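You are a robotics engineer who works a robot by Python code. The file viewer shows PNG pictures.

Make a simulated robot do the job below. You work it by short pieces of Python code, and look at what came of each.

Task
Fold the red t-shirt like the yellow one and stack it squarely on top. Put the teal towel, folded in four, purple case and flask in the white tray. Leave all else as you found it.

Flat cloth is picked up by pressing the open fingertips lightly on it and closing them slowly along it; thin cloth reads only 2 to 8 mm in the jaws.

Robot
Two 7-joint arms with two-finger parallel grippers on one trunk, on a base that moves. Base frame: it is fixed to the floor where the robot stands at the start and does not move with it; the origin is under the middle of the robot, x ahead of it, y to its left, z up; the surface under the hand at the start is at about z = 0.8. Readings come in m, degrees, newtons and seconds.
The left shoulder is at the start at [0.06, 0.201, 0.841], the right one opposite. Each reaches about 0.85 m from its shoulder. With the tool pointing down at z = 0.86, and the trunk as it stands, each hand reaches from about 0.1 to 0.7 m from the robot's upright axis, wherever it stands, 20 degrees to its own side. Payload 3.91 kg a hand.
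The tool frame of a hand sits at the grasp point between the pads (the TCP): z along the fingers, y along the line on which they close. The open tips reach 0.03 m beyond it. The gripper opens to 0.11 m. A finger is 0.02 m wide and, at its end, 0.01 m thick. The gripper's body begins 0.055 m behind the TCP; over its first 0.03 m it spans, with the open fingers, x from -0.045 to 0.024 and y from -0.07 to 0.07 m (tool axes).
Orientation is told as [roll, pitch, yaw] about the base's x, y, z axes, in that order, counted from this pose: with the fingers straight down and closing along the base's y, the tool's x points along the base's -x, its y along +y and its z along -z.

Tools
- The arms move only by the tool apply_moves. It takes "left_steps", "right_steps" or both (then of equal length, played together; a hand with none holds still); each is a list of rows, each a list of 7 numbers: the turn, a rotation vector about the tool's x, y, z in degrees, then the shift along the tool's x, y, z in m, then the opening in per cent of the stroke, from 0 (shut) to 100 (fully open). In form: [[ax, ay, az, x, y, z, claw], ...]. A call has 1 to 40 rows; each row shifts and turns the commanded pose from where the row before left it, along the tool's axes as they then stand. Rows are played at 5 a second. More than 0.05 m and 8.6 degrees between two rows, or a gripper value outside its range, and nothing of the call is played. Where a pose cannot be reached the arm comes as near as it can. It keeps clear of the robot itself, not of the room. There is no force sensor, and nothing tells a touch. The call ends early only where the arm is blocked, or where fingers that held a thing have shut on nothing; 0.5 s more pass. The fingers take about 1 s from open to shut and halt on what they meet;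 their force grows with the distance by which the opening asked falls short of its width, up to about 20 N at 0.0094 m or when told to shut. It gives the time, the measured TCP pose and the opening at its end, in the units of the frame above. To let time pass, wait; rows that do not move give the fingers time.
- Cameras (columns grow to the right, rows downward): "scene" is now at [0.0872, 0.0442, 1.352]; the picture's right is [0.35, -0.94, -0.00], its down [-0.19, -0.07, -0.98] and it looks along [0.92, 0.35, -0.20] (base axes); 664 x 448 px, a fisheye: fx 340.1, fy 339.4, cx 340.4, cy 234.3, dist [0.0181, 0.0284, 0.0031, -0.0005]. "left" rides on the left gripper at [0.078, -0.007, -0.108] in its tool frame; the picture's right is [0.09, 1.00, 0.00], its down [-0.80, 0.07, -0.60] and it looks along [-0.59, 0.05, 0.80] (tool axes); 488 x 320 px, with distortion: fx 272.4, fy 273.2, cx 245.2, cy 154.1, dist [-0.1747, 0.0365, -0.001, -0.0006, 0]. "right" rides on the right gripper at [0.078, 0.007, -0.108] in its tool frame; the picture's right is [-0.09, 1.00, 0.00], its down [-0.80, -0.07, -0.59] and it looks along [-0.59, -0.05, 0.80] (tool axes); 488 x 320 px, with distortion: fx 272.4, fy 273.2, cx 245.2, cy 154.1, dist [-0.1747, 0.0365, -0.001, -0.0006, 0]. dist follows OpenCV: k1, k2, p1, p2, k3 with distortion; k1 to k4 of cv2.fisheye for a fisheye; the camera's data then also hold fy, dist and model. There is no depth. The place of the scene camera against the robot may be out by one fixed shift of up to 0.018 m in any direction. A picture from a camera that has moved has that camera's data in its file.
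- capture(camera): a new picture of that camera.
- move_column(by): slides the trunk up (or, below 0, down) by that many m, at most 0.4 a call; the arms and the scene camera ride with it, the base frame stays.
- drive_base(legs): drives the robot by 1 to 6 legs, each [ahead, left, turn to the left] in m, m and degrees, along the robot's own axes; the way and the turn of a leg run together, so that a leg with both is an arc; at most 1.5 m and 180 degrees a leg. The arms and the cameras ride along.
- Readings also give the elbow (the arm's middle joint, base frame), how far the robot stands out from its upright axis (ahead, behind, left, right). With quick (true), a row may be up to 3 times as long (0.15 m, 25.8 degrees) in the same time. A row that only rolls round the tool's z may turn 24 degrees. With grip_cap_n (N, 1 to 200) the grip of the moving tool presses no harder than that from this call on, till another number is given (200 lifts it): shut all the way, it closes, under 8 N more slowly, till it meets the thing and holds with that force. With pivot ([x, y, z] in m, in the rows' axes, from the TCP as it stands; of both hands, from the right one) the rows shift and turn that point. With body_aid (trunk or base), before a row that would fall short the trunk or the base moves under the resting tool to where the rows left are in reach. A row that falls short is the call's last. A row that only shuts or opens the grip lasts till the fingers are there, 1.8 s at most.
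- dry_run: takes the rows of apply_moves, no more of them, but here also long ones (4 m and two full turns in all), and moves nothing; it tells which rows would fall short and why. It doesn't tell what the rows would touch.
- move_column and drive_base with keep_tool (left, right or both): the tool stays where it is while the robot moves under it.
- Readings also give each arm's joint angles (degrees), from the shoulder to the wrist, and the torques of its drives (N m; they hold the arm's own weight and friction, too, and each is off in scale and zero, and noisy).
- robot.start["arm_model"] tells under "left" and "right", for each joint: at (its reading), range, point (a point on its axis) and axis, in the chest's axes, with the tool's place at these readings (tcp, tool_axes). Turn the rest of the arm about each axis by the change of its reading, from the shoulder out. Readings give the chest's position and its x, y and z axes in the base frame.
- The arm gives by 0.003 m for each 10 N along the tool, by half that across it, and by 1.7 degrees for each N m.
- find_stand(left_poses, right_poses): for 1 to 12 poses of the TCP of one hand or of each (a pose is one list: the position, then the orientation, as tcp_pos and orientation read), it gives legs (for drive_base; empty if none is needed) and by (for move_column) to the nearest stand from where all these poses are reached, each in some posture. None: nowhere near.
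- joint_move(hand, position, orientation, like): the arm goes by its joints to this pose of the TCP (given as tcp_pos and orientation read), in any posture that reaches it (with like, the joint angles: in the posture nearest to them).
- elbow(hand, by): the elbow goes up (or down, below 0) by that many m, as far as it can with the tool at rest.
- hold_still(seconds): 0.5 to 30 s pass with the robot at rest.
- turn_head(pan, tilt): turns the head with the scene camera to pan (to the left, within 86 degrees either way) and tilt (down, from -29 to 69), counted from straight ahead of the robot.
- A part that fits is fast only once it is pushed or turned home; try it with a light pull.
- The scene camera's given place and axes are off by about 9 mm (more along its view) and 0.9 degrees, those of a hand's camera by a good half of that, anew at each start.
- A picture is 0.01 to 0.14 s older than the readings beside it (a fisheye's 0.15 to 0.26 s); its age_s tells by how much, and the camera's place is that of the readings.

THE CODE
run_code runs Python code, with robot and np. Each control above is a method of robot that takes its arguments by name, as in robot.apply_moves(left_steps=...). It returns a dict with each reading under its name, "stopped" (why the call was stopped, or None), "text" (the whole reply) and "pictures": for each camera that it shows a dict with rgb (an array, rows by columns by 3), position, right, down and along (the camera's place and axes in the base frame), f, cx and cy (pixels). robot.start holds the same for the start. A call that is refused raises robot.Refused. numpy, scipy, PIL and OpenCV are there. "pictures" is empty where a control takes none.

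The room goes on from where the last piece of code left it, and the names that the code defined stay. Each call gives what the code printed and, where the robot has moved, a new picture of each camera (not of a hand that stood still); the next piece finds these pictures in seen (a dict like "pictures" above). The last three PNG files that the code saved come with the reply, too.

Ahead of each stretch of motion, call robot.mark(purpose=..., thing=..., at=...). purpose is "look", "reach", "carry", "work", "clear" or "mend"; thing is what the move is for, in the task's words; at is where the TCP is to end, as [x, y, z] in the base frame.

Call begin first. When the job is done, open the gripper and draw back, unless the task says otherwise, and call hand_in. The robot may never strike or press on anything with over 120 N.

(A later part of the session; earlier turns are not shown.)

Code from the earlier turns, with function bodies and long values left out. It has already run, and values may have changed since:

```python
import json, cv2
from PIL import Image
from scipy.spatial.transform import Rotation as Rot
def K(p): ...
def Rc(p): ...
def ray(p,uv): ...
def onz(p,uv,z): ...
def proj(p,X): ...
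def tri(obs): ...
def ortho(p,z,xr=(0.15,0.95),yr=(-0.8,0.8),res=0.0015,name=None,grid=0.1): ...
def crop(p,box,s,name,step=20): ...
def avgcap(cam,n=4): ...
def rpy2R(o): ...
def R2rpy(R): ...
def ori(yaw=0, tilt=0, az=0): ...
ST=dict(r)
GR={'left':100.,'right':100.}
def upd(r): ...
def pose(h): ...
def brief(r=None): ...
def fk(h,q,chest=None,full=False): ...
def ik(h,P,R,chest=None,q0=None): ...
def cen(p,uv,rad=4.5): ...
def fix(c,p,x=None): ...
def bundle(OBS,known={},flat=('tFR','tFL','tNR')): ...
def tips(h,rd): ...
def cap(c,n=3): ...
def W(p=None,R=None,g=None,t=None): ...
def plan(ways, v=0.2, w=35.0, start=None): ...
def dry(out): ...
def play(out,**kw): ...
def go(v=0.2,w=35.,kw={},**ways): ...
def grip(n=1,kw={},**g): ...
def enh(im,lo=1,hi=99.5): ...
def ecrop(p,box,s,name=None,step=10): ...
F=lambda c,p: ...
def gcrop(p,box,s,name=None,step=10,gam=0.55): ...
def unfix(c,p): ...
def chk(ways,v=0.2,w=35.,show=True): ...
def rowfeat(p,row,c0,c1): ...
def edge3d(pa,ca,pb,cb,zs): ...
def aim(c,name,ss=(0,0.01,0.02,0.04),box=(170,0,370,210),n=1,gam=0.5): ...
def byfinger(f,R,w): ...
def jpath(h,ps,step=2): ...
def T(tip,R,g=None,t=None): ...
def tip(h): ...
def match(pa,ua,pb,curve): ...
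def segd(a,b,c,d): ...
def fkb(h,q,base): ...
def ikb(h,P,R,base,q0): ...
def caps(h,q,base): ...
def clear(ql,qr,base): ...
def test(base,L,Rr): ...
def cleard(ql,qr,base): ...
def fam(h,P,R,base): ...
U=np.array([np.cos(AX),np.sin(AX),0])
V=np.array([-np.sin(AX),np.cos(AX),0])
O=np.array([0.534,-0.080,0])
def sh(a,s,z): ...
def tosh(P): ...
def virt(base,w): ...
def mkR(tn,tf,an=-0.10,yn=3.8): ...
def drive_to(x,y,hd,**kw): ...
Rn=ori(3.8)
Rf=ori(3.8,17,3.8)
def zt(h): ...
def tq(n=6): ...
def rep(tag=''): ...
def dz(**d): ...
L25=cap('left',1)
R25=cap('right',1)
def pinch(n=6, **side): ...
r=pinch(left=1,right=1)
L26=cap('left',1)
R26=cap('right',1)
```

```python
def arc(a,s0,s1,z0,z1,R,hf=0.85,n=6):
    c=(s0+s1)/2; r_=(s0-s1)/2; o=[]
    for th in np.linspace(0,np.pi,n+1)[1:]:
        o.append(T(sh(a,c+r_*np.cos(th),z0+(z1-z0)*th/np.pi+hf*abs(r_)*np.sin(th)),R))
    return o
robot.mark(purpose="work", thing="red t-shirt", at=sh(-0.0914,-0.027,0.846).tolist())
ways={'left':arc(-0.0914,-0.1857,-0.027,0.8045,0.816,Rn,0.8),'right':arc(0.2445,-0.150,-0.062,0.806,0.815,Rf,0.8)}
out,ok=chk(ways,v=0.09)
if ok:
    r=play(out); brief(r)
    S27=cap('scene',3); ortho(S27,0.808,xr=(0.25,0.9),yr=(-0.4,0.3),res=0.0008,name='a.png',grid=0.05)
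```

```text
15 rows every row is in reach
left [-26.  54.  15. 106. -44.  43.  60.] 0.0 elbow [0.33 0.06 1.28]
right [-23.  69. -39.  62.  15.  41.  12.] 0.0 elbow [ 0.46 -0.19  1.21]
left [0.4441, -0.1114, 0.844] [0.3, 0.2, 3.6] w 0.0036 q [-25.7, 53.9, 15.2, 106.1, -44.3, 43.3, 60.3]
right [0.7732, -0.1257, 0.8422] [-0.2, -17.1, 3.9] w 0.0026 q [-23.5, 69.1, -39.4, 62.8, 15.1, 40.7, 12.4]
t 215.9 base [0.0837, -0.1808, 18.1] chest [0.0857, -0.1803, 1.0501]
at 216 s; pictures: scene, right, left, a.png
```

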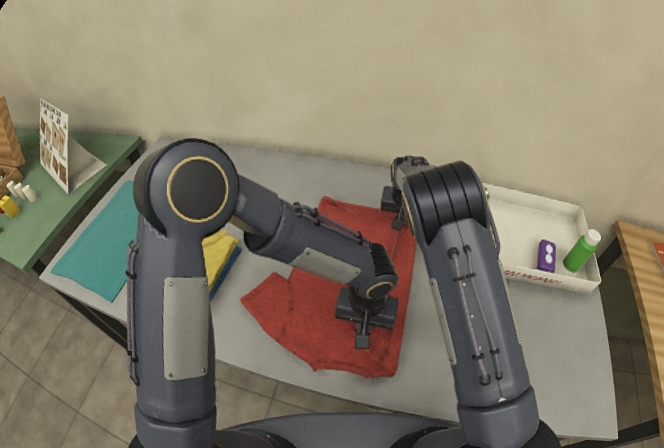

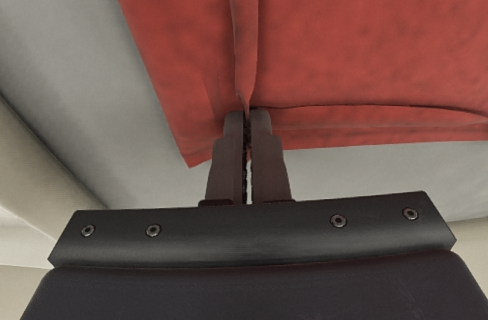

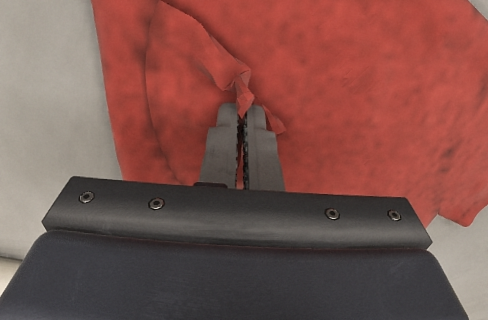

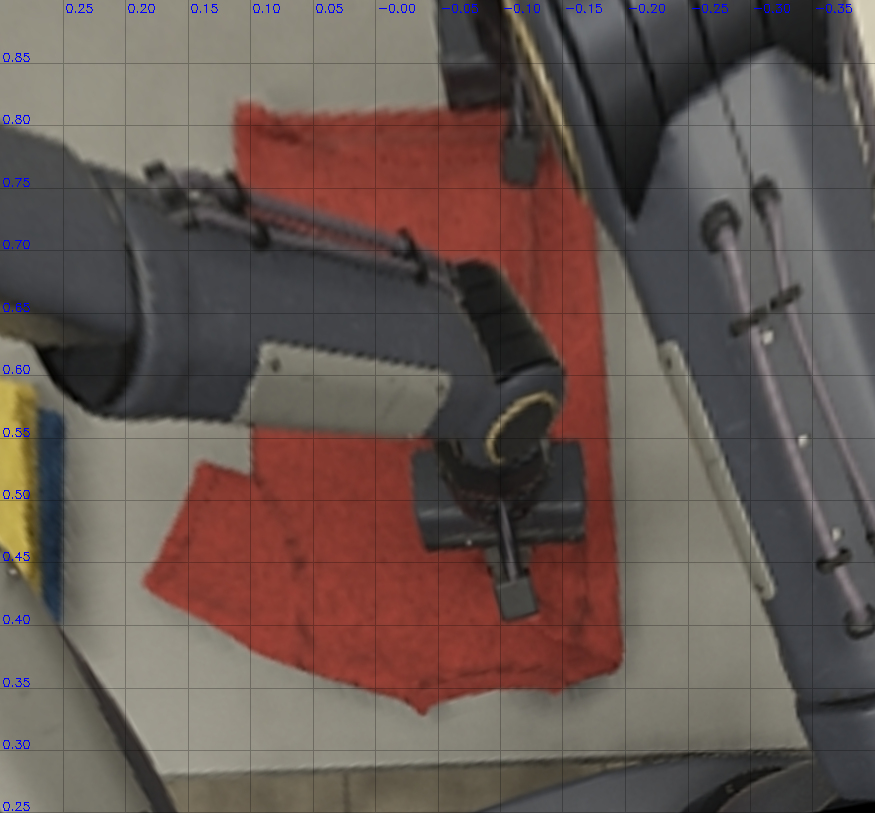

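```python
L27=cap('left',3); R27=cap('right',3)
def redmask(p,k=1.5):
    a=cv2.GaussianBlur(p['rgb'],(3,3),0).astype(float); return (a[...,0]>k*a[...,1])&(a[...,0]>k*a[...,2])&(a[...,0]>35)
def edge_rows(p,rows,side,z,c0=0,c1=None):
    m=redmask(p); o=[]
    for r_ in rows:
        c=np.where(m[r_,c0:c1])[0]+c0
        if len(c): o.append((c.min()-.5 if side<0 else c.max()+.5,r_))
    return tosh(onz(p,o,z)).round(3).tolist()
print('L',edge_rows(L27,[2,30,60,100,140,170],-1,0.806))
print('R',edge_rows(R27,[2,40,80,120,160],-1,0.806))
print('S',edge_rows(S27,[250,280,310,340,370],1,0.806,c1=425))
print('left side',edge_rows(S27,[205,215],-1,0.805,c0=250),tosh(onz(S27,[(241,299)],0.805)))
```

```text
L [[-0.153, -0.11], [-0.138, -0.109], [-0.121, -0.109], [-0.095, -0.111], [-0.064, -0.111], [-0.037, -0.111]]
R [[0.169, -0.111], [0.188, -0.11], [0.212, -0.11], [0.244, -0.11], [0.287, -0.11]]
S [[0.159, -0.107], [0.066, -0.107], [-0.017, -0.108], [-0.092, -0.108], [-0.162, -0.106]]
left side [[0.257, 0.176], [0.222, 0.152]] [[-0.0811  0.2698]]
at 216 s; pictures: none, as the robot has not moved
```

```python
r=go(left=[T(sh(-0.0914,-0.012,0.814),Rn)],right=[T(sh(0.2445,-0.048,0.814),Rf)],v=0.04)
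L27=cap('left',1); R27=cap('right',1)
print('L',edge_rows(L27,[2,60,140],-1,0.806),'R',edge_rows(R27,[2,80,150],-1,0.806))
robot.mark(purpose="clear", thing="red t-shirt", at=sh(-0.09,0.03,0.98).tolist())
grip(n=2,left=20,right=20)
ways={'left':[T(sh(-0.0914,0.006,0.823),Rn,t=0.5),T(sh(-0.09,0.025,0.88),Rn,t=0.4),T(sh(-0.06,0.12,0.99),Rn,28)],
      'right':[T(sh(0.2445,-0.032,0.823),Rf,t=0.5),T(sh(0.24,-0.03,0.88),Rf,t=0.4),T(sh(0.07,-0.12,0.99),ori(3.8,5,3.8),28)]}
out,ok=chk(ways,v=0.2,show=False)
if ok:
    r=play(out); brief(r)
    S28=cap('scene',3); ortho(S28,0.808,xr=(0.25,0.9),yr=(-0.4,0.3),res=0.0008,name='a.png',grid=0.05)
```

```text
L [[-0.153, -0.103], [-0.12, -0.103], [-0.062, -0.106]] R [[0.168, -0.103], [0.212, -0.101], [0.275, -0.101]]
13 rows every row is in reach
left [0.4647, 0.0367, 1.0203] [0.0, -0.2, 4.1] w 0.0307 q [-6.9, 27.3, 23.2, 98.9, -30.3, 68.8, 29.0]
right [0.6094, -0.1952, 1.0214] [0.1, -4.9, 3.9] w 0.0304 q [-45.6, 34.5, -49.4, 91.6, 4.8, 60.2, 13.7]
t 222.0 base [0.0837, -0.1808, 18.1] chest [0.085, -0.1802, 1.0496]
at 222 s; pictures: scene, right, left, a.png
```

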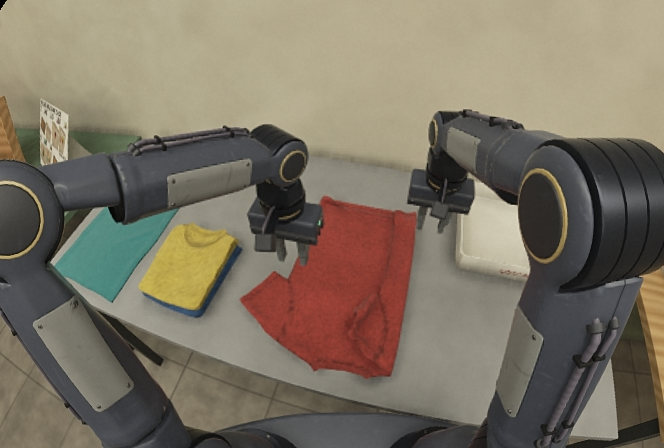

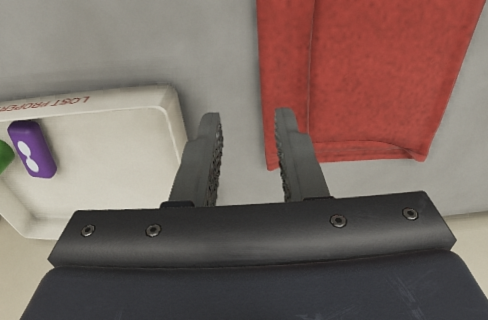

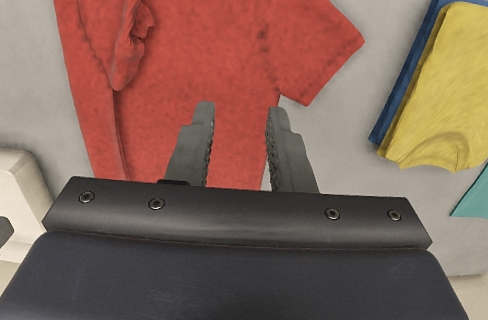

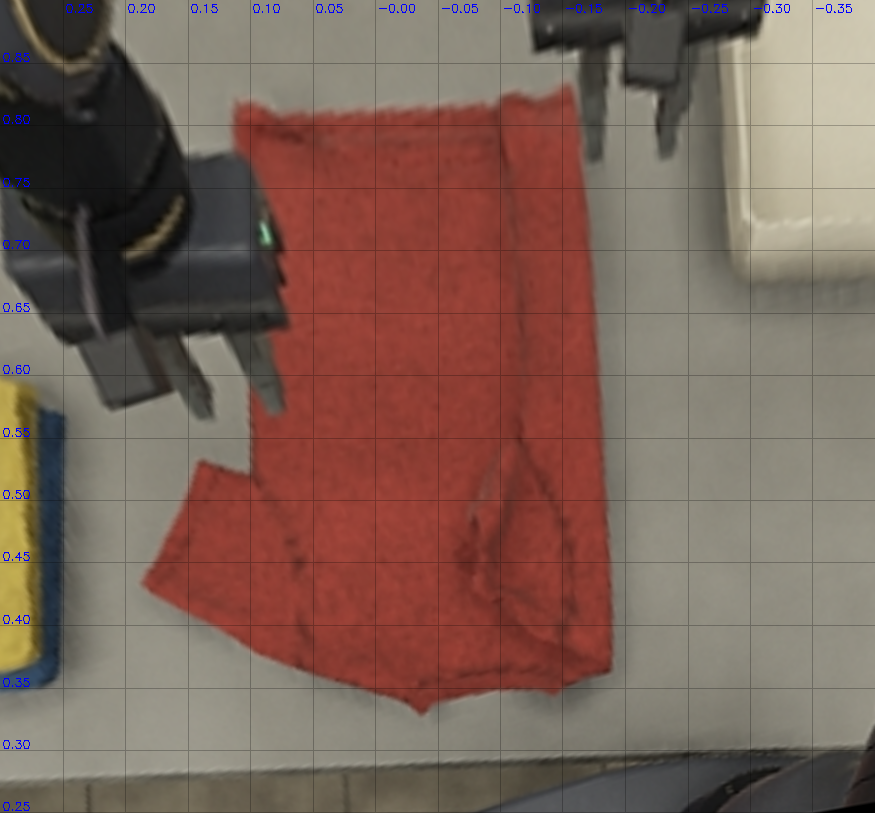

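```python
L28=cap('left',8); S28=cap('scene',8)
Image.fromarray(np.hstack([ecrop(L28,(70,0,190,120),6),ecrop(S28,(320,270,410,390),6)])).save('a.png'); gcrop(L28,(70,0,190,120),7,'b.png',10,0.7)
print('S',edge_rows(S28,[225,250,280,310,340,370],1,0.806,c1=425))
print(tosh(onz(L28,[(365,41),(307,106),(281,94),(330,2),(336,74)],0.804)).round(3).tolist())
```

```text
S [[0.245, -0.101], [0.157, -0.102], [0.064, -0.102], [-0.019, -0.101], [-0.094, -0.101], [-0.164, -0.098]]
[[-0.082, 0.272], [0.014, 0.218], [0.001, 0.18], [-0.119, 0.217], [-0.035, 0.246]]
at 222 s; pictures: a.png, b.png
```

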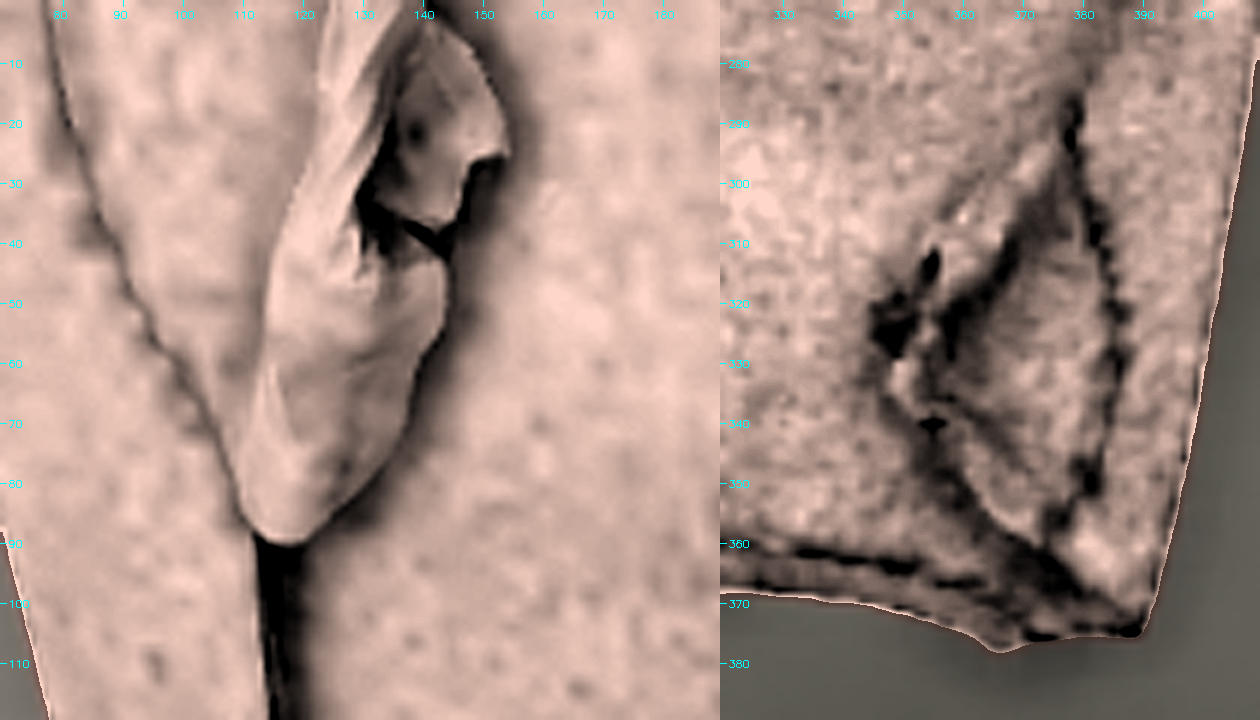

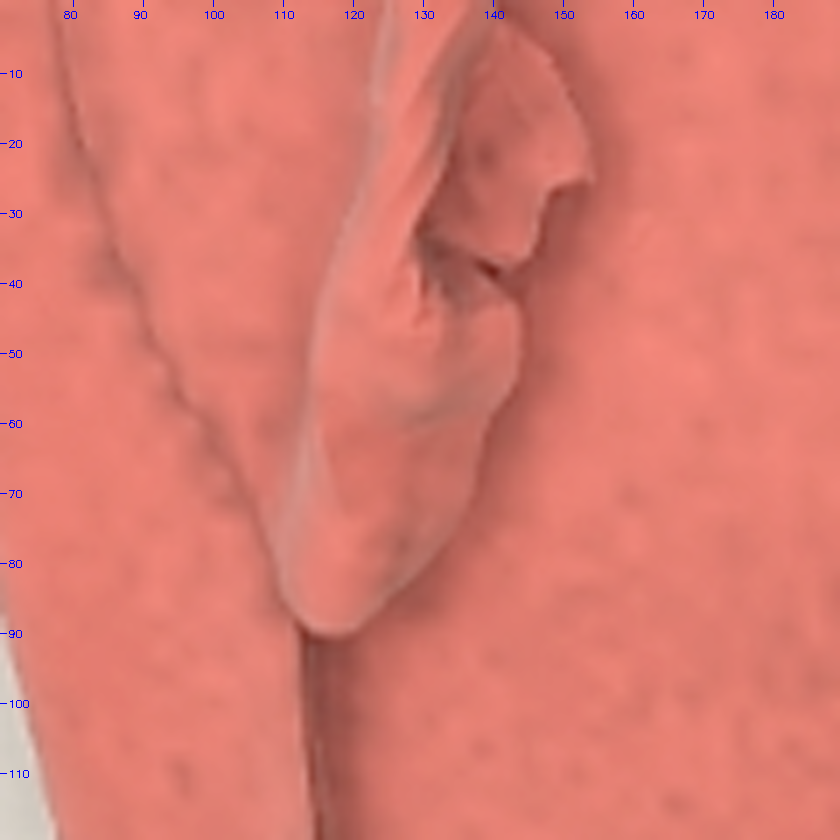

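```python
for a_,b_ in [((345,322),(154,25)),((355,340),(128,0)),((377,289),(114,89)),((354,312),(143,45))]:
    X,e=tri([(S28,a_),(L28,b_)]); print(X,tosh(X),e[0])
def virt(base,w):
    c=np.array(ST['chest position']); h0=np.degrees(np.arctan2(ST['chest axes'][0][1],ST['chest axes'][0][0])); Z=Rot.from_euler('z',h0-base[2],degrees=True).as_matrix()
    return W(Z@(w['p']-[base[0],base[1],0])+[c[0],c[1],0],Z@w['R'],w['g'],w['t'])
def mkL(tf):
    Rf=ori(3.8,tf,3.8)
    return {'right':[T(sh(-0.07,-0.04,0.83),Rn),T(sh(-0.07,0.04,0.814),Rn),T(sh(-0.06,0.248,0.84),Rn),T(sh(-0.06,0.248,0.803),Rn)]+arc(-0.06,0.232,-0.035,0.803,0.822,Rn,0.75),
       'left':[T(sh(0.15,0.19,0.98),Rf),T(sh(0.23,0.18,0.92),Rf),T(sh(0.25,0.165,0.85),Rf),T(sh(0.25,0.165,0.803),Rf)]+arc(0.25,0.153,0.046,0.805,0.815,Rf,0.8)}
for base in [(0.085,-0.04,-10),(0.085,0.0,-14),(0.085,0.04,-14),(0.085,0.04,-20),(0.085,0.09,-18),(0.085,0.13,-22)]:
  o=[]
  for tf in (14,18,22,26):
    out,ps=plan({h:[virt(base,w) for w in ws] for h,ws in mkL(tf).items()},v=0.24)
    t=dry(out)['text']; o.append((tf,'ok' if 'every' in t else t[:5]+t[t.find('('):][:70]))
  print(base,o)
```

```text
[ 0.4563 -0.0655  0.8082] [[-0.0766  0.0197]] 0.0017094330926971312
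[ 0.43   -0.0989  0.7955] [[-0.105 -0.012]] 0.005203951524900276
[ 0.5384 -0.1119  0.8322] [[ 0.0023 -0.0322]] 0.003973528207029619
[ 0.4808 -0.0774  0.8152] [[-0.0529  0.0061]] 7.760069407300204e-05
(0.085, -0.04, -10) [(14, 'ok'), (18, 'ok'), (22, 'ok'), (26, 'ok')]
(0.085, 0.0, -14) [(14, 'ok'), (18, 'ok'), (22, 'ok'), (26, 'ok')]
(0.085, 0.04, -14) [(14, 'ok'), (18, 'ok'), (22, 'ok'), (26, 'ok')]
(0.085, 0.04, -20) [(14, 'ok'), (18, 'ok'), (22, 'ok'), (26, 'ok')]
(0.085, 0.09, -18) [(14, 'ok'), (18, 'ok'), (22, 'ok'), (26, 'ok')]
(0.085, 0.13, -22) [(14, 'ok'), (18, 'ok'), (22, 'ok'), (26, 'ok')]
at 222 s; pictures: scene
```

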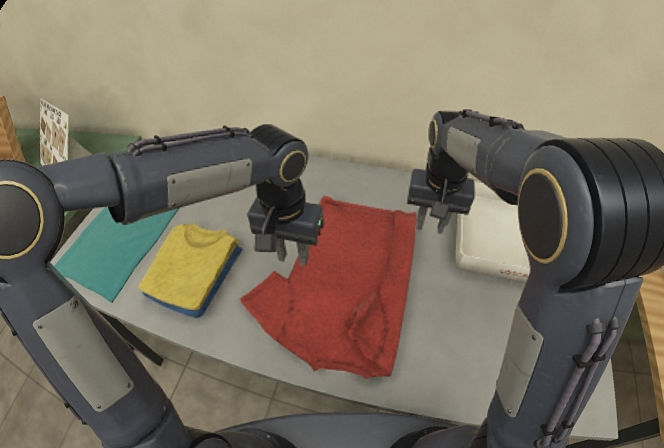

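```python
Rf=ori(3.8,16,3.8)
robot.mark(purpose="reach", thing="red t-shirt", at=sh(-0.06,0.248,0.87).tolist())
r=drive_to(0.085,0.0,-12); brief(r)
ways={'right':[T(sh(-0.06,-0.085,0.86),Rn,20),T(sh(-0.06,-0.05,0.8145),Rn,t=0.5),T(sh(-0.06,0.045,0.8135),Rn,t=1.0),T(sh(-0.06,0.15,0.85),Rn,36),T(sh(-0.06,0.248,0.84),Rn,38)],
      'left':[T(sh(0.16,0.17,0.95),Rf),T(sh(0.2,0.17,0.92),Rf),T(sh(0.24,0.168,0.87),Rf),T(sh(0.245,0.165,0.85),Rf),T(sh(0.245,0.165,0.84),Rf,28)]}
out,ok=chk(ways,v=0.2)
if ok:
    r=play(out); brief(r)
    L29=cap('left',3); R29=cap('right',3); gcrop(L29,(130,0,360,180),4.5,'a.png',20,0.7); gcrop(R29,(0,0,360,200),3.5,'b.png',20,0.7)
```

```text
left [0.5219, -0.0015, 1.0204] [0.1, -0.2, -25.9] w 0.0307 q [-7.0, 27.3, 23.2, 99.0, -30.4, 68.7, 29.1]
right [0.5322, -0.2741, 1.021] [0.1, -4.8, -26.1] w 0.0304 q [-45.6, 34.6, -49.4, 91.6, 4.8, 60.2, 13.8]
t 224.0 base [0.0847, 0.0018, -11.8] chest [0.0851, 0.0006, 1.0496]
20 rows every row is in reach
right [-71.  71. -24.  75.  16.  55.  32.] 0.0 elbow [0.25 0.01 1.26]
left [  5.  54.   7.  72. -42.  45.  39.] 0.0 elbow [0.47 0.22 1.23]
left [0.7588, 0.1007, 0.8691] [-0.1, -16.0, 3.6] w 0.0307 q [5.3, 53.1, 7.1, 72.5, -42.6, 45.0, 39.1]
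right [0.4573, 0.1634, 0.8703] [-0.2, 0.0, 3.8] w 0.04 q [-72.0, 71.1, -25.1, 75.6, 16.6, 54.6, 32.1]
t 229.1 base [0.0847, 0.0017, -11.7] chest [0.0857, 0.0021, 1.0498]
at 229 s; pictures: scene, right, left, a.png, b.png
```

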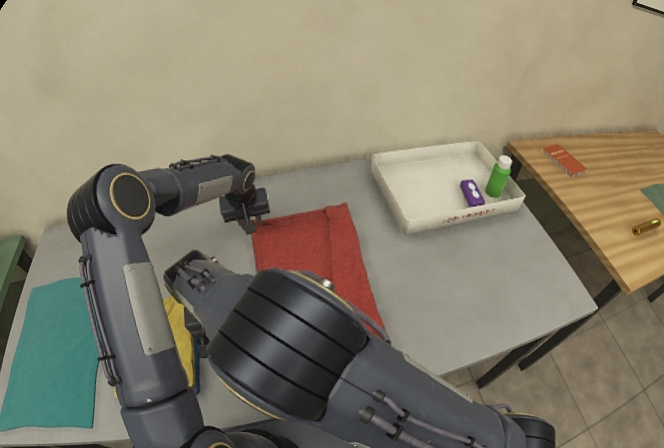

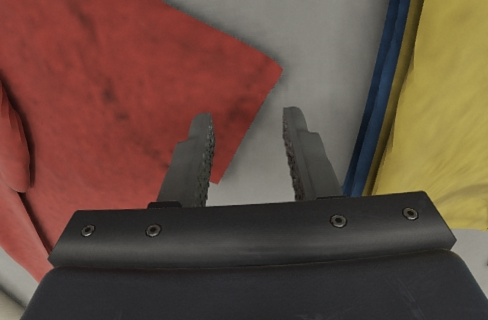

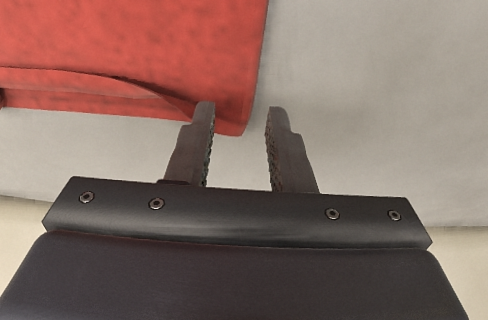

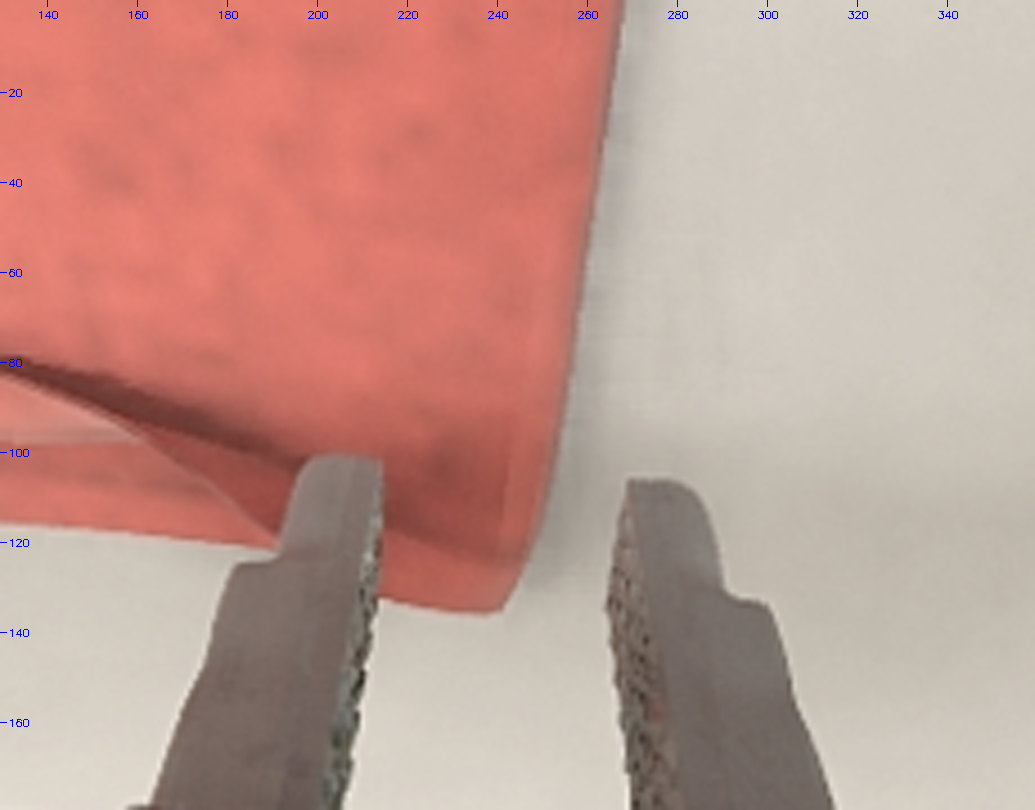

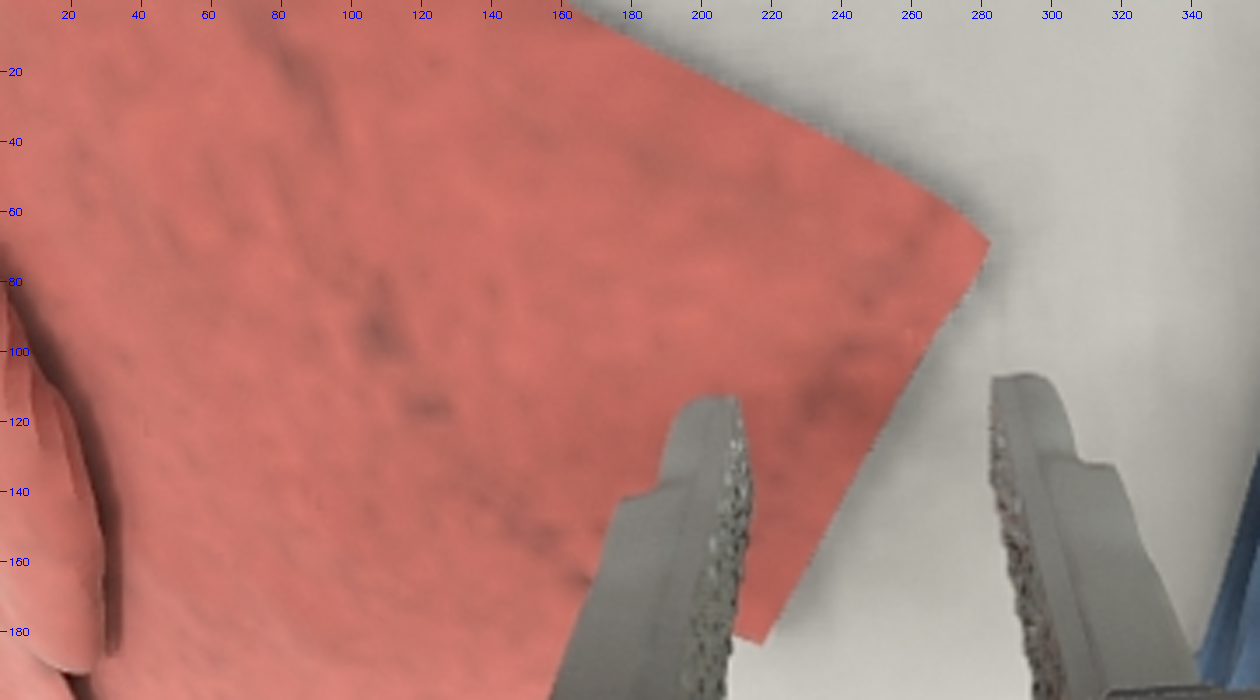

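```python
print('cuff',tosh(onz(R29,[(282,68),(262,103),(240,142),(217,183)],0.804)).round(3).tolist())
he=tosh(onz(L29,[(267,2),(259,60),(253,100),(247,122),(240,135)],0.806)); print('hem',he.round(3).tolist())
S29=cap('scene',2); print('right fold',edge_rows(S29,[210,240,270,300],1,0.806,c1=388))
sN=tosh(onz(R29,[(282,68)],0.804))[0]; sH=he[1:3,1].mean(); print(sN,sH)
aN=sN[0]+0.016; sNin=sN[1]-0.045
r=go(right=[T(sh(aN,sNin+0.015,0.812),Rn,27),T(sh(aN,sNin+0.015,0.8012),Rn,t=0.6)],left=[T(sh(0.245,sH-0.025+0.0154,0.815),Rf),T(sh(0.245,sH-0.025+0.0154,0.8042),Rf,t=0.6)],v=0.05); rep()
r=pinch(left=-1,right=-1); brief(r); rep()
L30=cap('left',1); R30=cap('right',1); Image.fromarray(np.hstack([gcrop(L30,(170,50,330,200),4.5,None,20,0.7),gcrop(R30,(170,50,330,200),4.5,None,20,0.7)])).save('a.png')
print(tosh(tip('left')),tosh(tip('right')))
```

```text
cuff [[-0.081, 0.273], [-0.056, 0.259], [-0.024, 0.24], [0.017, 0.217]]
hem [[0.187, 0.175], [0.225, 0.175], [0.259, 0.175], [0.282, 0.173], [0.298, 0.169]]
right fold [[0.253, -0.105], [0.143, -0.098], [0.049, -0.085], [-0.035, -0.076]]
[-0.081   0.2735] 0.17529082185057732
 l z=0.8026 tq=[-5.63, -15.81, 2.09, -4.2, -0.15, 0.02] r z=0.8031 tq=[-1.91, -15.2, -1.12, -3.79, -0.11, -0.06]
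left [0.7604, 0.089, 0.8343] [-0.2, -16.0, 4.1] w 0.0023 q [4.3, 57.6, 5.2, 71.2, -43.4, 41.9, 41.6]
right [0.4541, 0.1474, 0.8333] [0.4, -0.3, 3.8] w 0.0021 q [-70.3, 72.8, -23.7, 80.1, 17.1, 47.4, 30.1]
t 232.3 base [0.0847, 0.0018, -11.7] chest [0.0853, 0.0021, 1.0498]
 l z=0.8027 tq=[-6.04, -15.38, 2.21, -3.97, -0.02, -0.1] r z=0.8032 tq=[-2.03, -15.32, -1.49, -2.93, -0.22, 0.07]
[[0.2454 0.1536]] [[-0.0645  0.2324]]
at 232 s; pictures: scene, right, left, a.png
```

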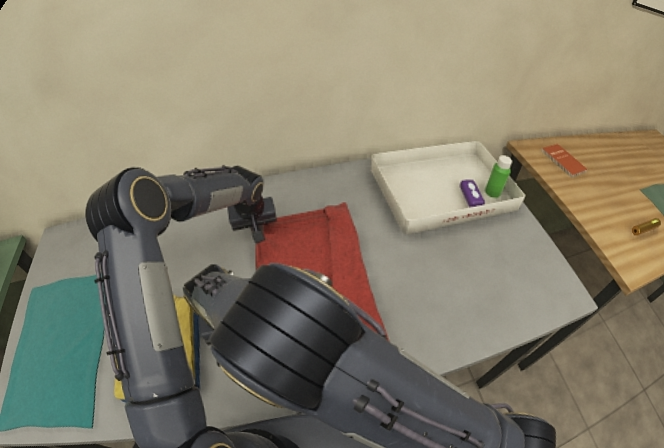

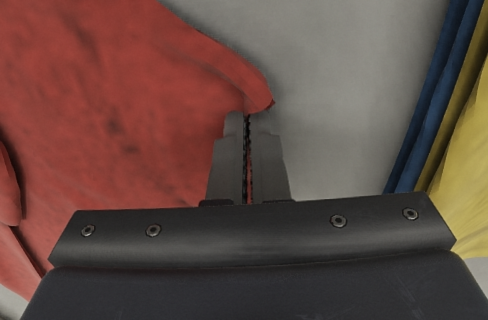

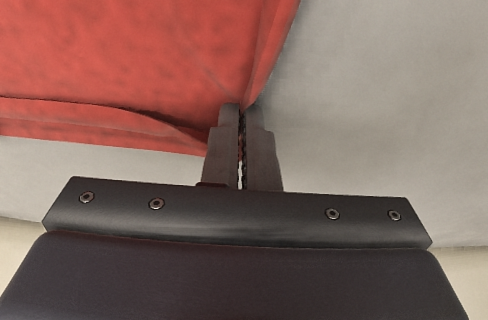

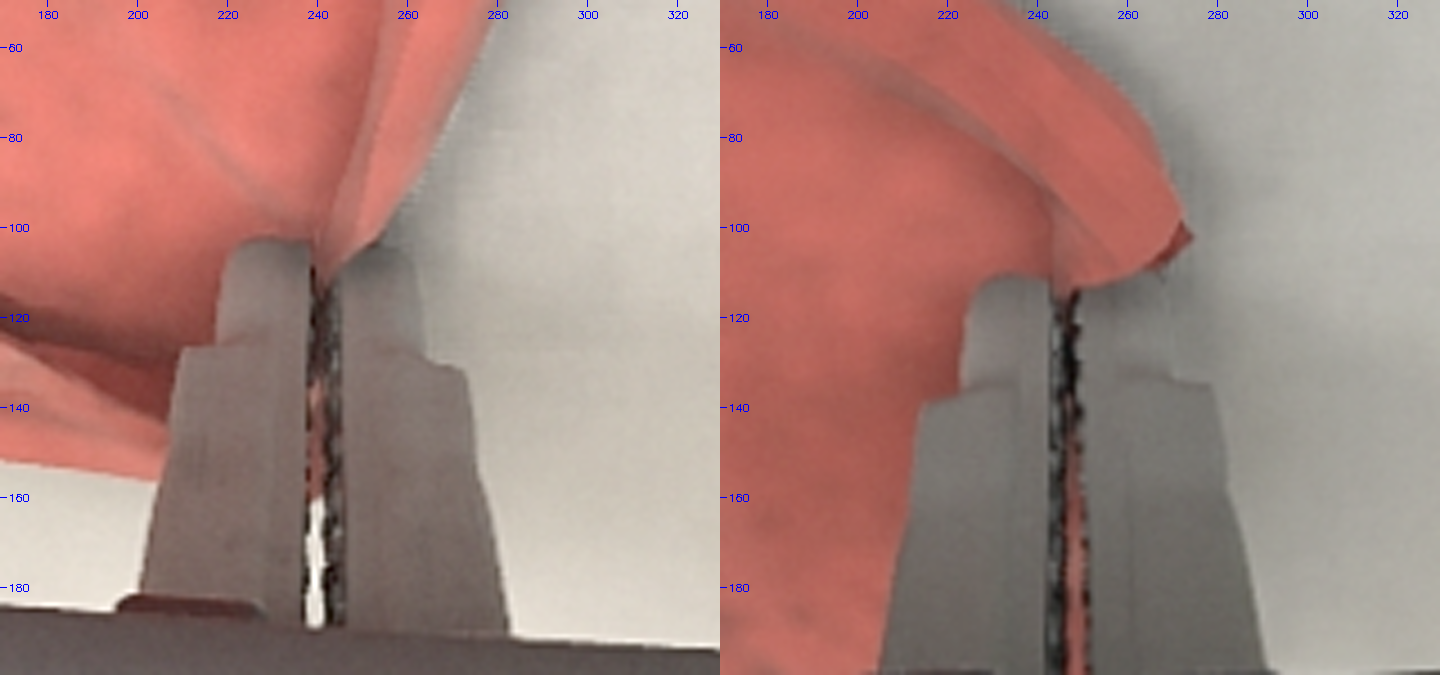

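```python
S30=cap('scene',6); R30=cap('right',6)
def orthosh(p,z,ar=(-0.26,0.33),sr=(-0.25,0.32),res=0.0007,name=None,lines=(-0.102,0,0.102)):
    A,S_=np.meshgrid(np.arange(ar[1],ar[0],-res),np.arange(sr[1],sr[0],-res),indexing='ij')
    P=O+A.reshape(-1,1)*U+S_.reshape(-1,1)*V+[0,0,z]; u=proj(p,P).astype(np.float32)
    im=cv2.remap(np.ascontiguousarray(p['rgb']),u[:,0].reshape(A.shape),u[:,1].reshape(A.shape),cv2.INTER_CUBIC)
    im=((im/255.)**0.7*255).astype(np.uint8)
    for s in lines:
        c=int((sr[1]-s)/res)
        for r_ in range(0,im.shape[0],12): cv2.line(im,(c,r_),(c,r_+3),(0,255,255),1)
    for a in np.arange(np.ceil(ar[0]/.05)*.05,ar[1],.05):
        r_=int((ar[1]-a)/res); cv2.line(im,(0,r_),(10,r_),(0,0,255),1); cv2.putText(im,'%.2f'%a,(12,r_+4),0,0.4,(0,0,255),1)
    for s in np.arange(np.ceil(sr[0]/.05)*.05,sr[1],.05):
        c=int((sr[1]-s)/res); cv2.line(im,(c,0),(c,10),(0,0,255),1); cv2.putText(im,'%.2f'%s,(c-15,22),0,0.4,(0,0,255),1)
    if name: Image.fromarray(im).save(name)
    return im
Image.fromarray(np.hstack([orthosh(S30,0.806),orthosh(R29,0.808)])).save('a.png'); gcrop(R30,(0,100,120,300),5,'b.png',10,0.6);
```

```text
at 232 s; pictures: a.png, b.png
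```

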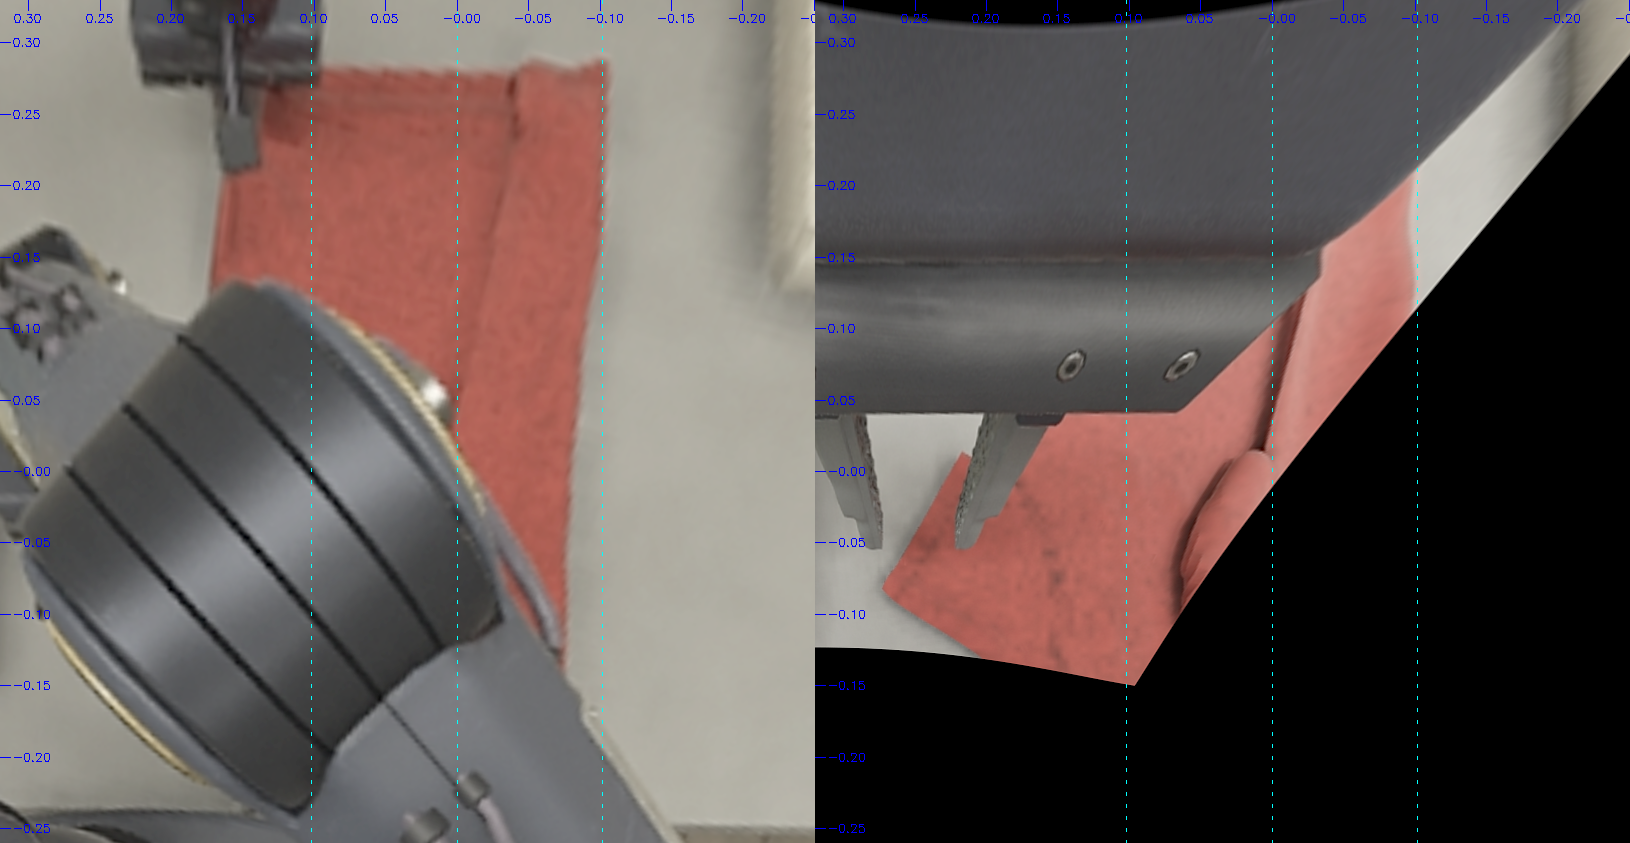

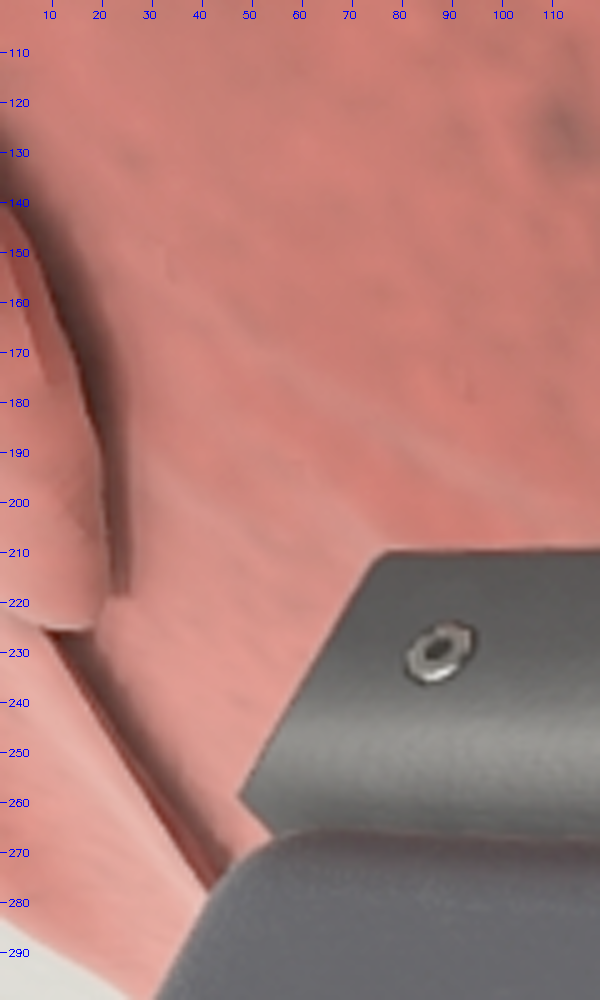

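```python
robot.mark(purpose="mend", thing="red t-shirt", at=sh(-0.07,0.05,0.885).tolist())
p,R=pose('right')
play({'right':[[0,0,0,0,0.004,-0.002,12],[0,0,0,0,0.004,-0.003,24]]})
ways={'right':[T(sh(-0.065,0.235,0.84),Rn,28,t=0.5),T(sh(-0.07,0.13,0.865),Rn),T(sh(-0.07,0.05,0.855),Rn,36)]}
out,ok=chk(ways,v=0.18,show=False)
if ok:
    r=play(out); brief(r)
    R31=cap('right',5); S31=cap('scene',3); Image.fromarray(np.hstack([orthosh(S31,0.806),orthosh(R31,0.81)])).save('a.png'); gcrop(R31,(100,0,360,210),4.5,'b.png',20,0.7)
```

```text
10 rows every row is in reach
left [0.7604, 0.0887, 0.8344] [-0.2, -16.0, 4.1] w 0.0023 q [4.3, 57.6, 5.2, 71.3, -43.4, 41.8, 41.7]
right [0.4616, -0.035, 0.8848] [0.0, 0.1, 3.8] w 0.0382 q [-59.5, 51.8, -29.6, 104.1, 10.7, 41.4, 13.2]
t 236.0 base [0.0847, 0.0018, -11.7] chest [0.0855, 0.0016, 1.0498]
at 236 s; pictures: scene, right, a.png, b.png
```

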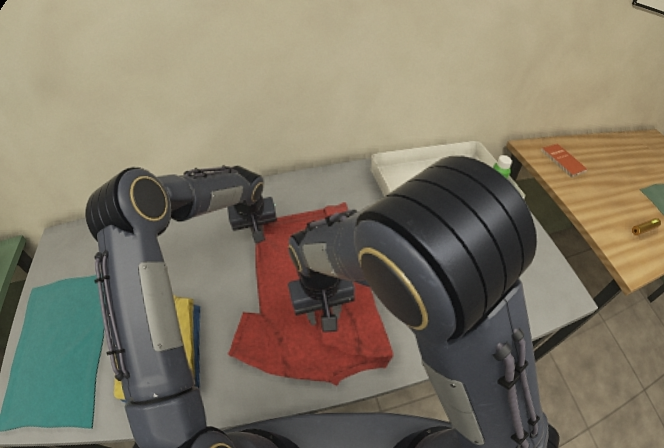

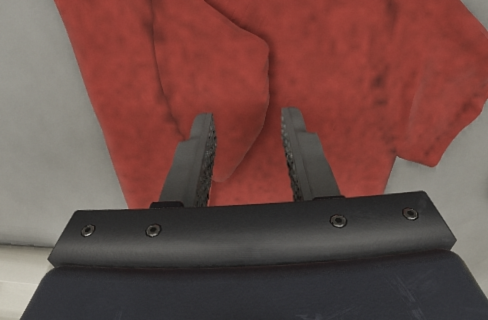

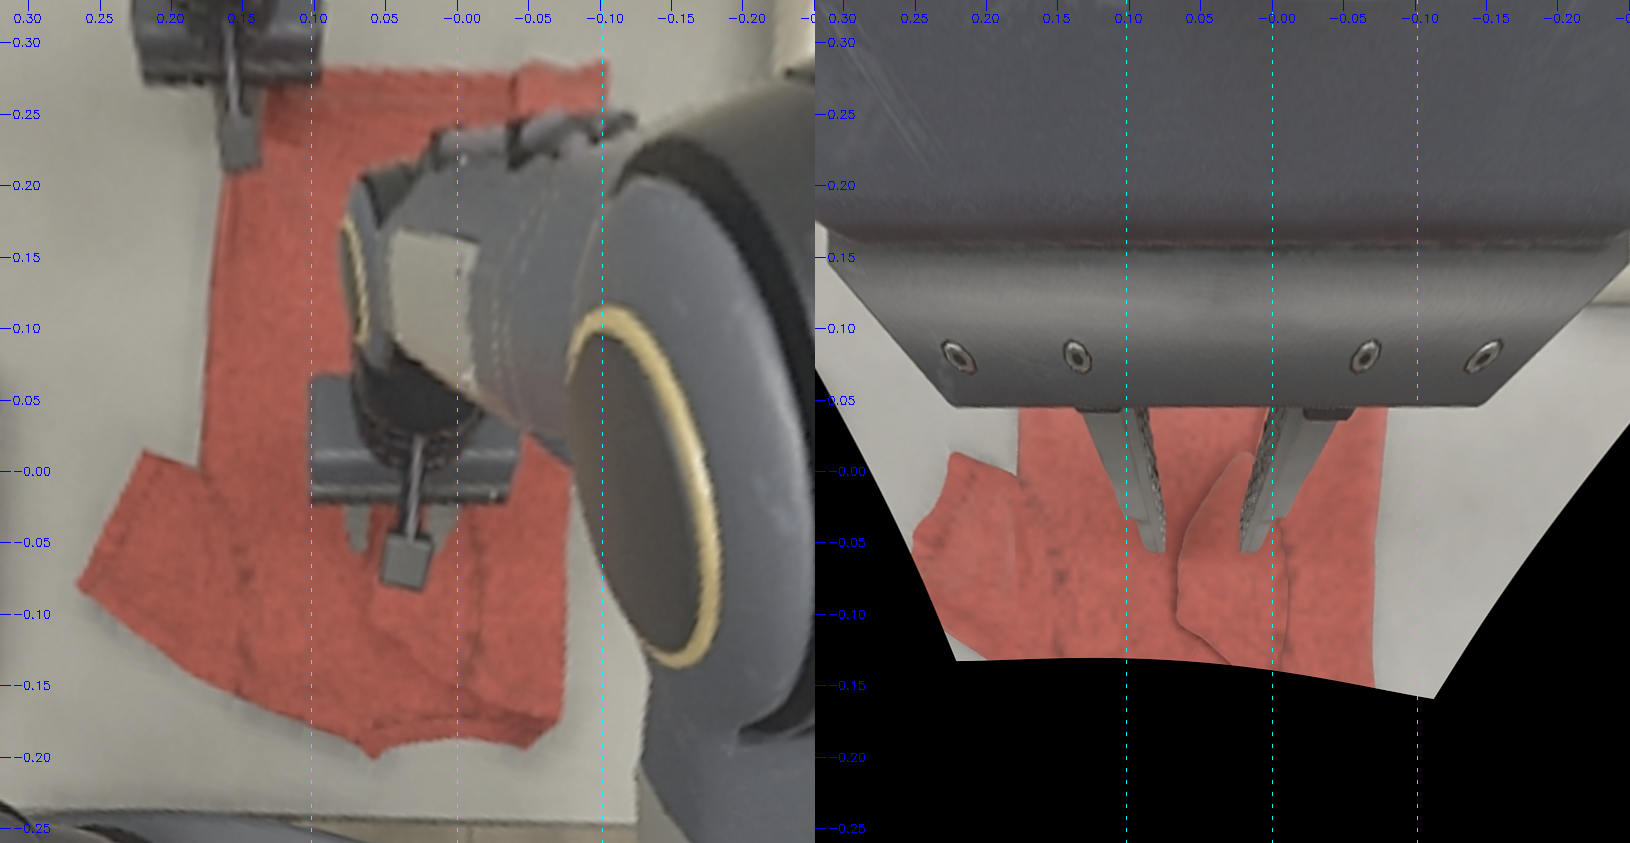

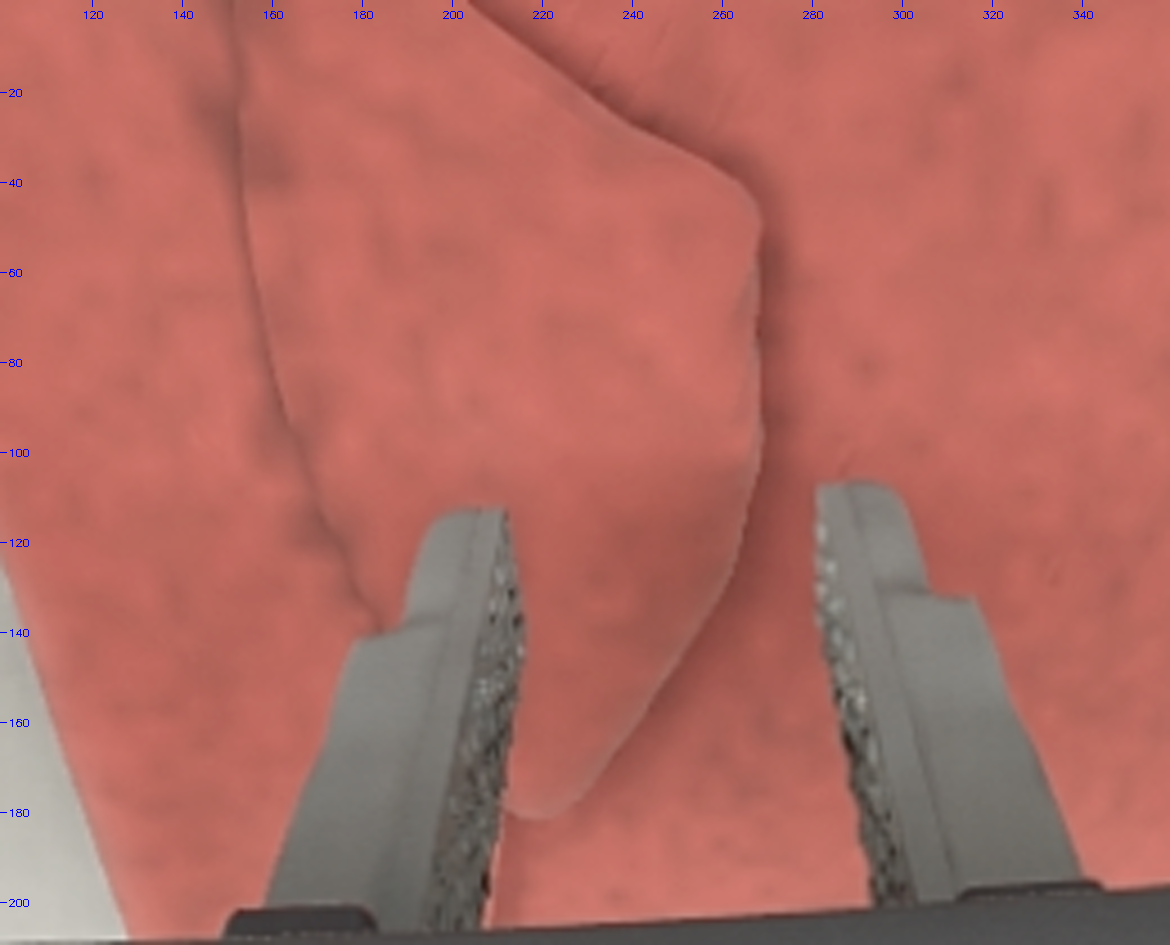

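```python
r=go(right=[T(sh(-0.085,0.056,0.82),Rn,33),T(sh(-0.085,0.056,0.8078),Rn,t=0.5)],v=0.06); rep()
r=pinch(right=-1); rep(); print(ST['right_grip_width'])
R32=cap('right',1)
t0=tosh(tip('right'))[0]; print(t0)
r=go(right=[T(sh(t0[0],t0[1]-0.025,0.845),Rn)],v=0.07); brief(r)
R33=cap('right',2); Image.fromarray(np.hstack([gcrop(R32,(120,0,370,200),2.8,None,20,0.7),gcrop(R33,(120,0,370,200),2.8,None,20,0.7)])).save('a.png')
```

```text
l z=0.8028 tq=[-5.65, -15.62, 2.39, -3.78, -0.04, -0.13] r z=0.8080 tq=[-3.29, -12.75, -0.24, -2.74, 0.07, 0.02]
 l z=0.8028 tq=[-5.68, -15.78, 2.33, -3.78, -0.04, -0.1] r z=0.8081 tq=[-2.81, -12.59, -0.98, -2.38, -0.14, -0.01]
0.007
[-0.0848  0.0405]
left [0.7604, 0.0887, 0.8344] [-0.2, -16.0, 4.1] w 0.0023 q [4.3, 57.5, 5.2, 71.3, -43.4, 41.8, 41.6]
right [0.4482, -0.0709, 0.8751] [0.0, -0.2, 3.8] w 0.0065 q [-57.2, 49.3, -30.8, 110.3, 10.3, 36.5, 9.1]
t 241.0 base [0.0847, 0.0017, -11.7] chest [0.0855, 0.0016, 1.0494]
at 241 s; pictures: scene, right, a.png
```

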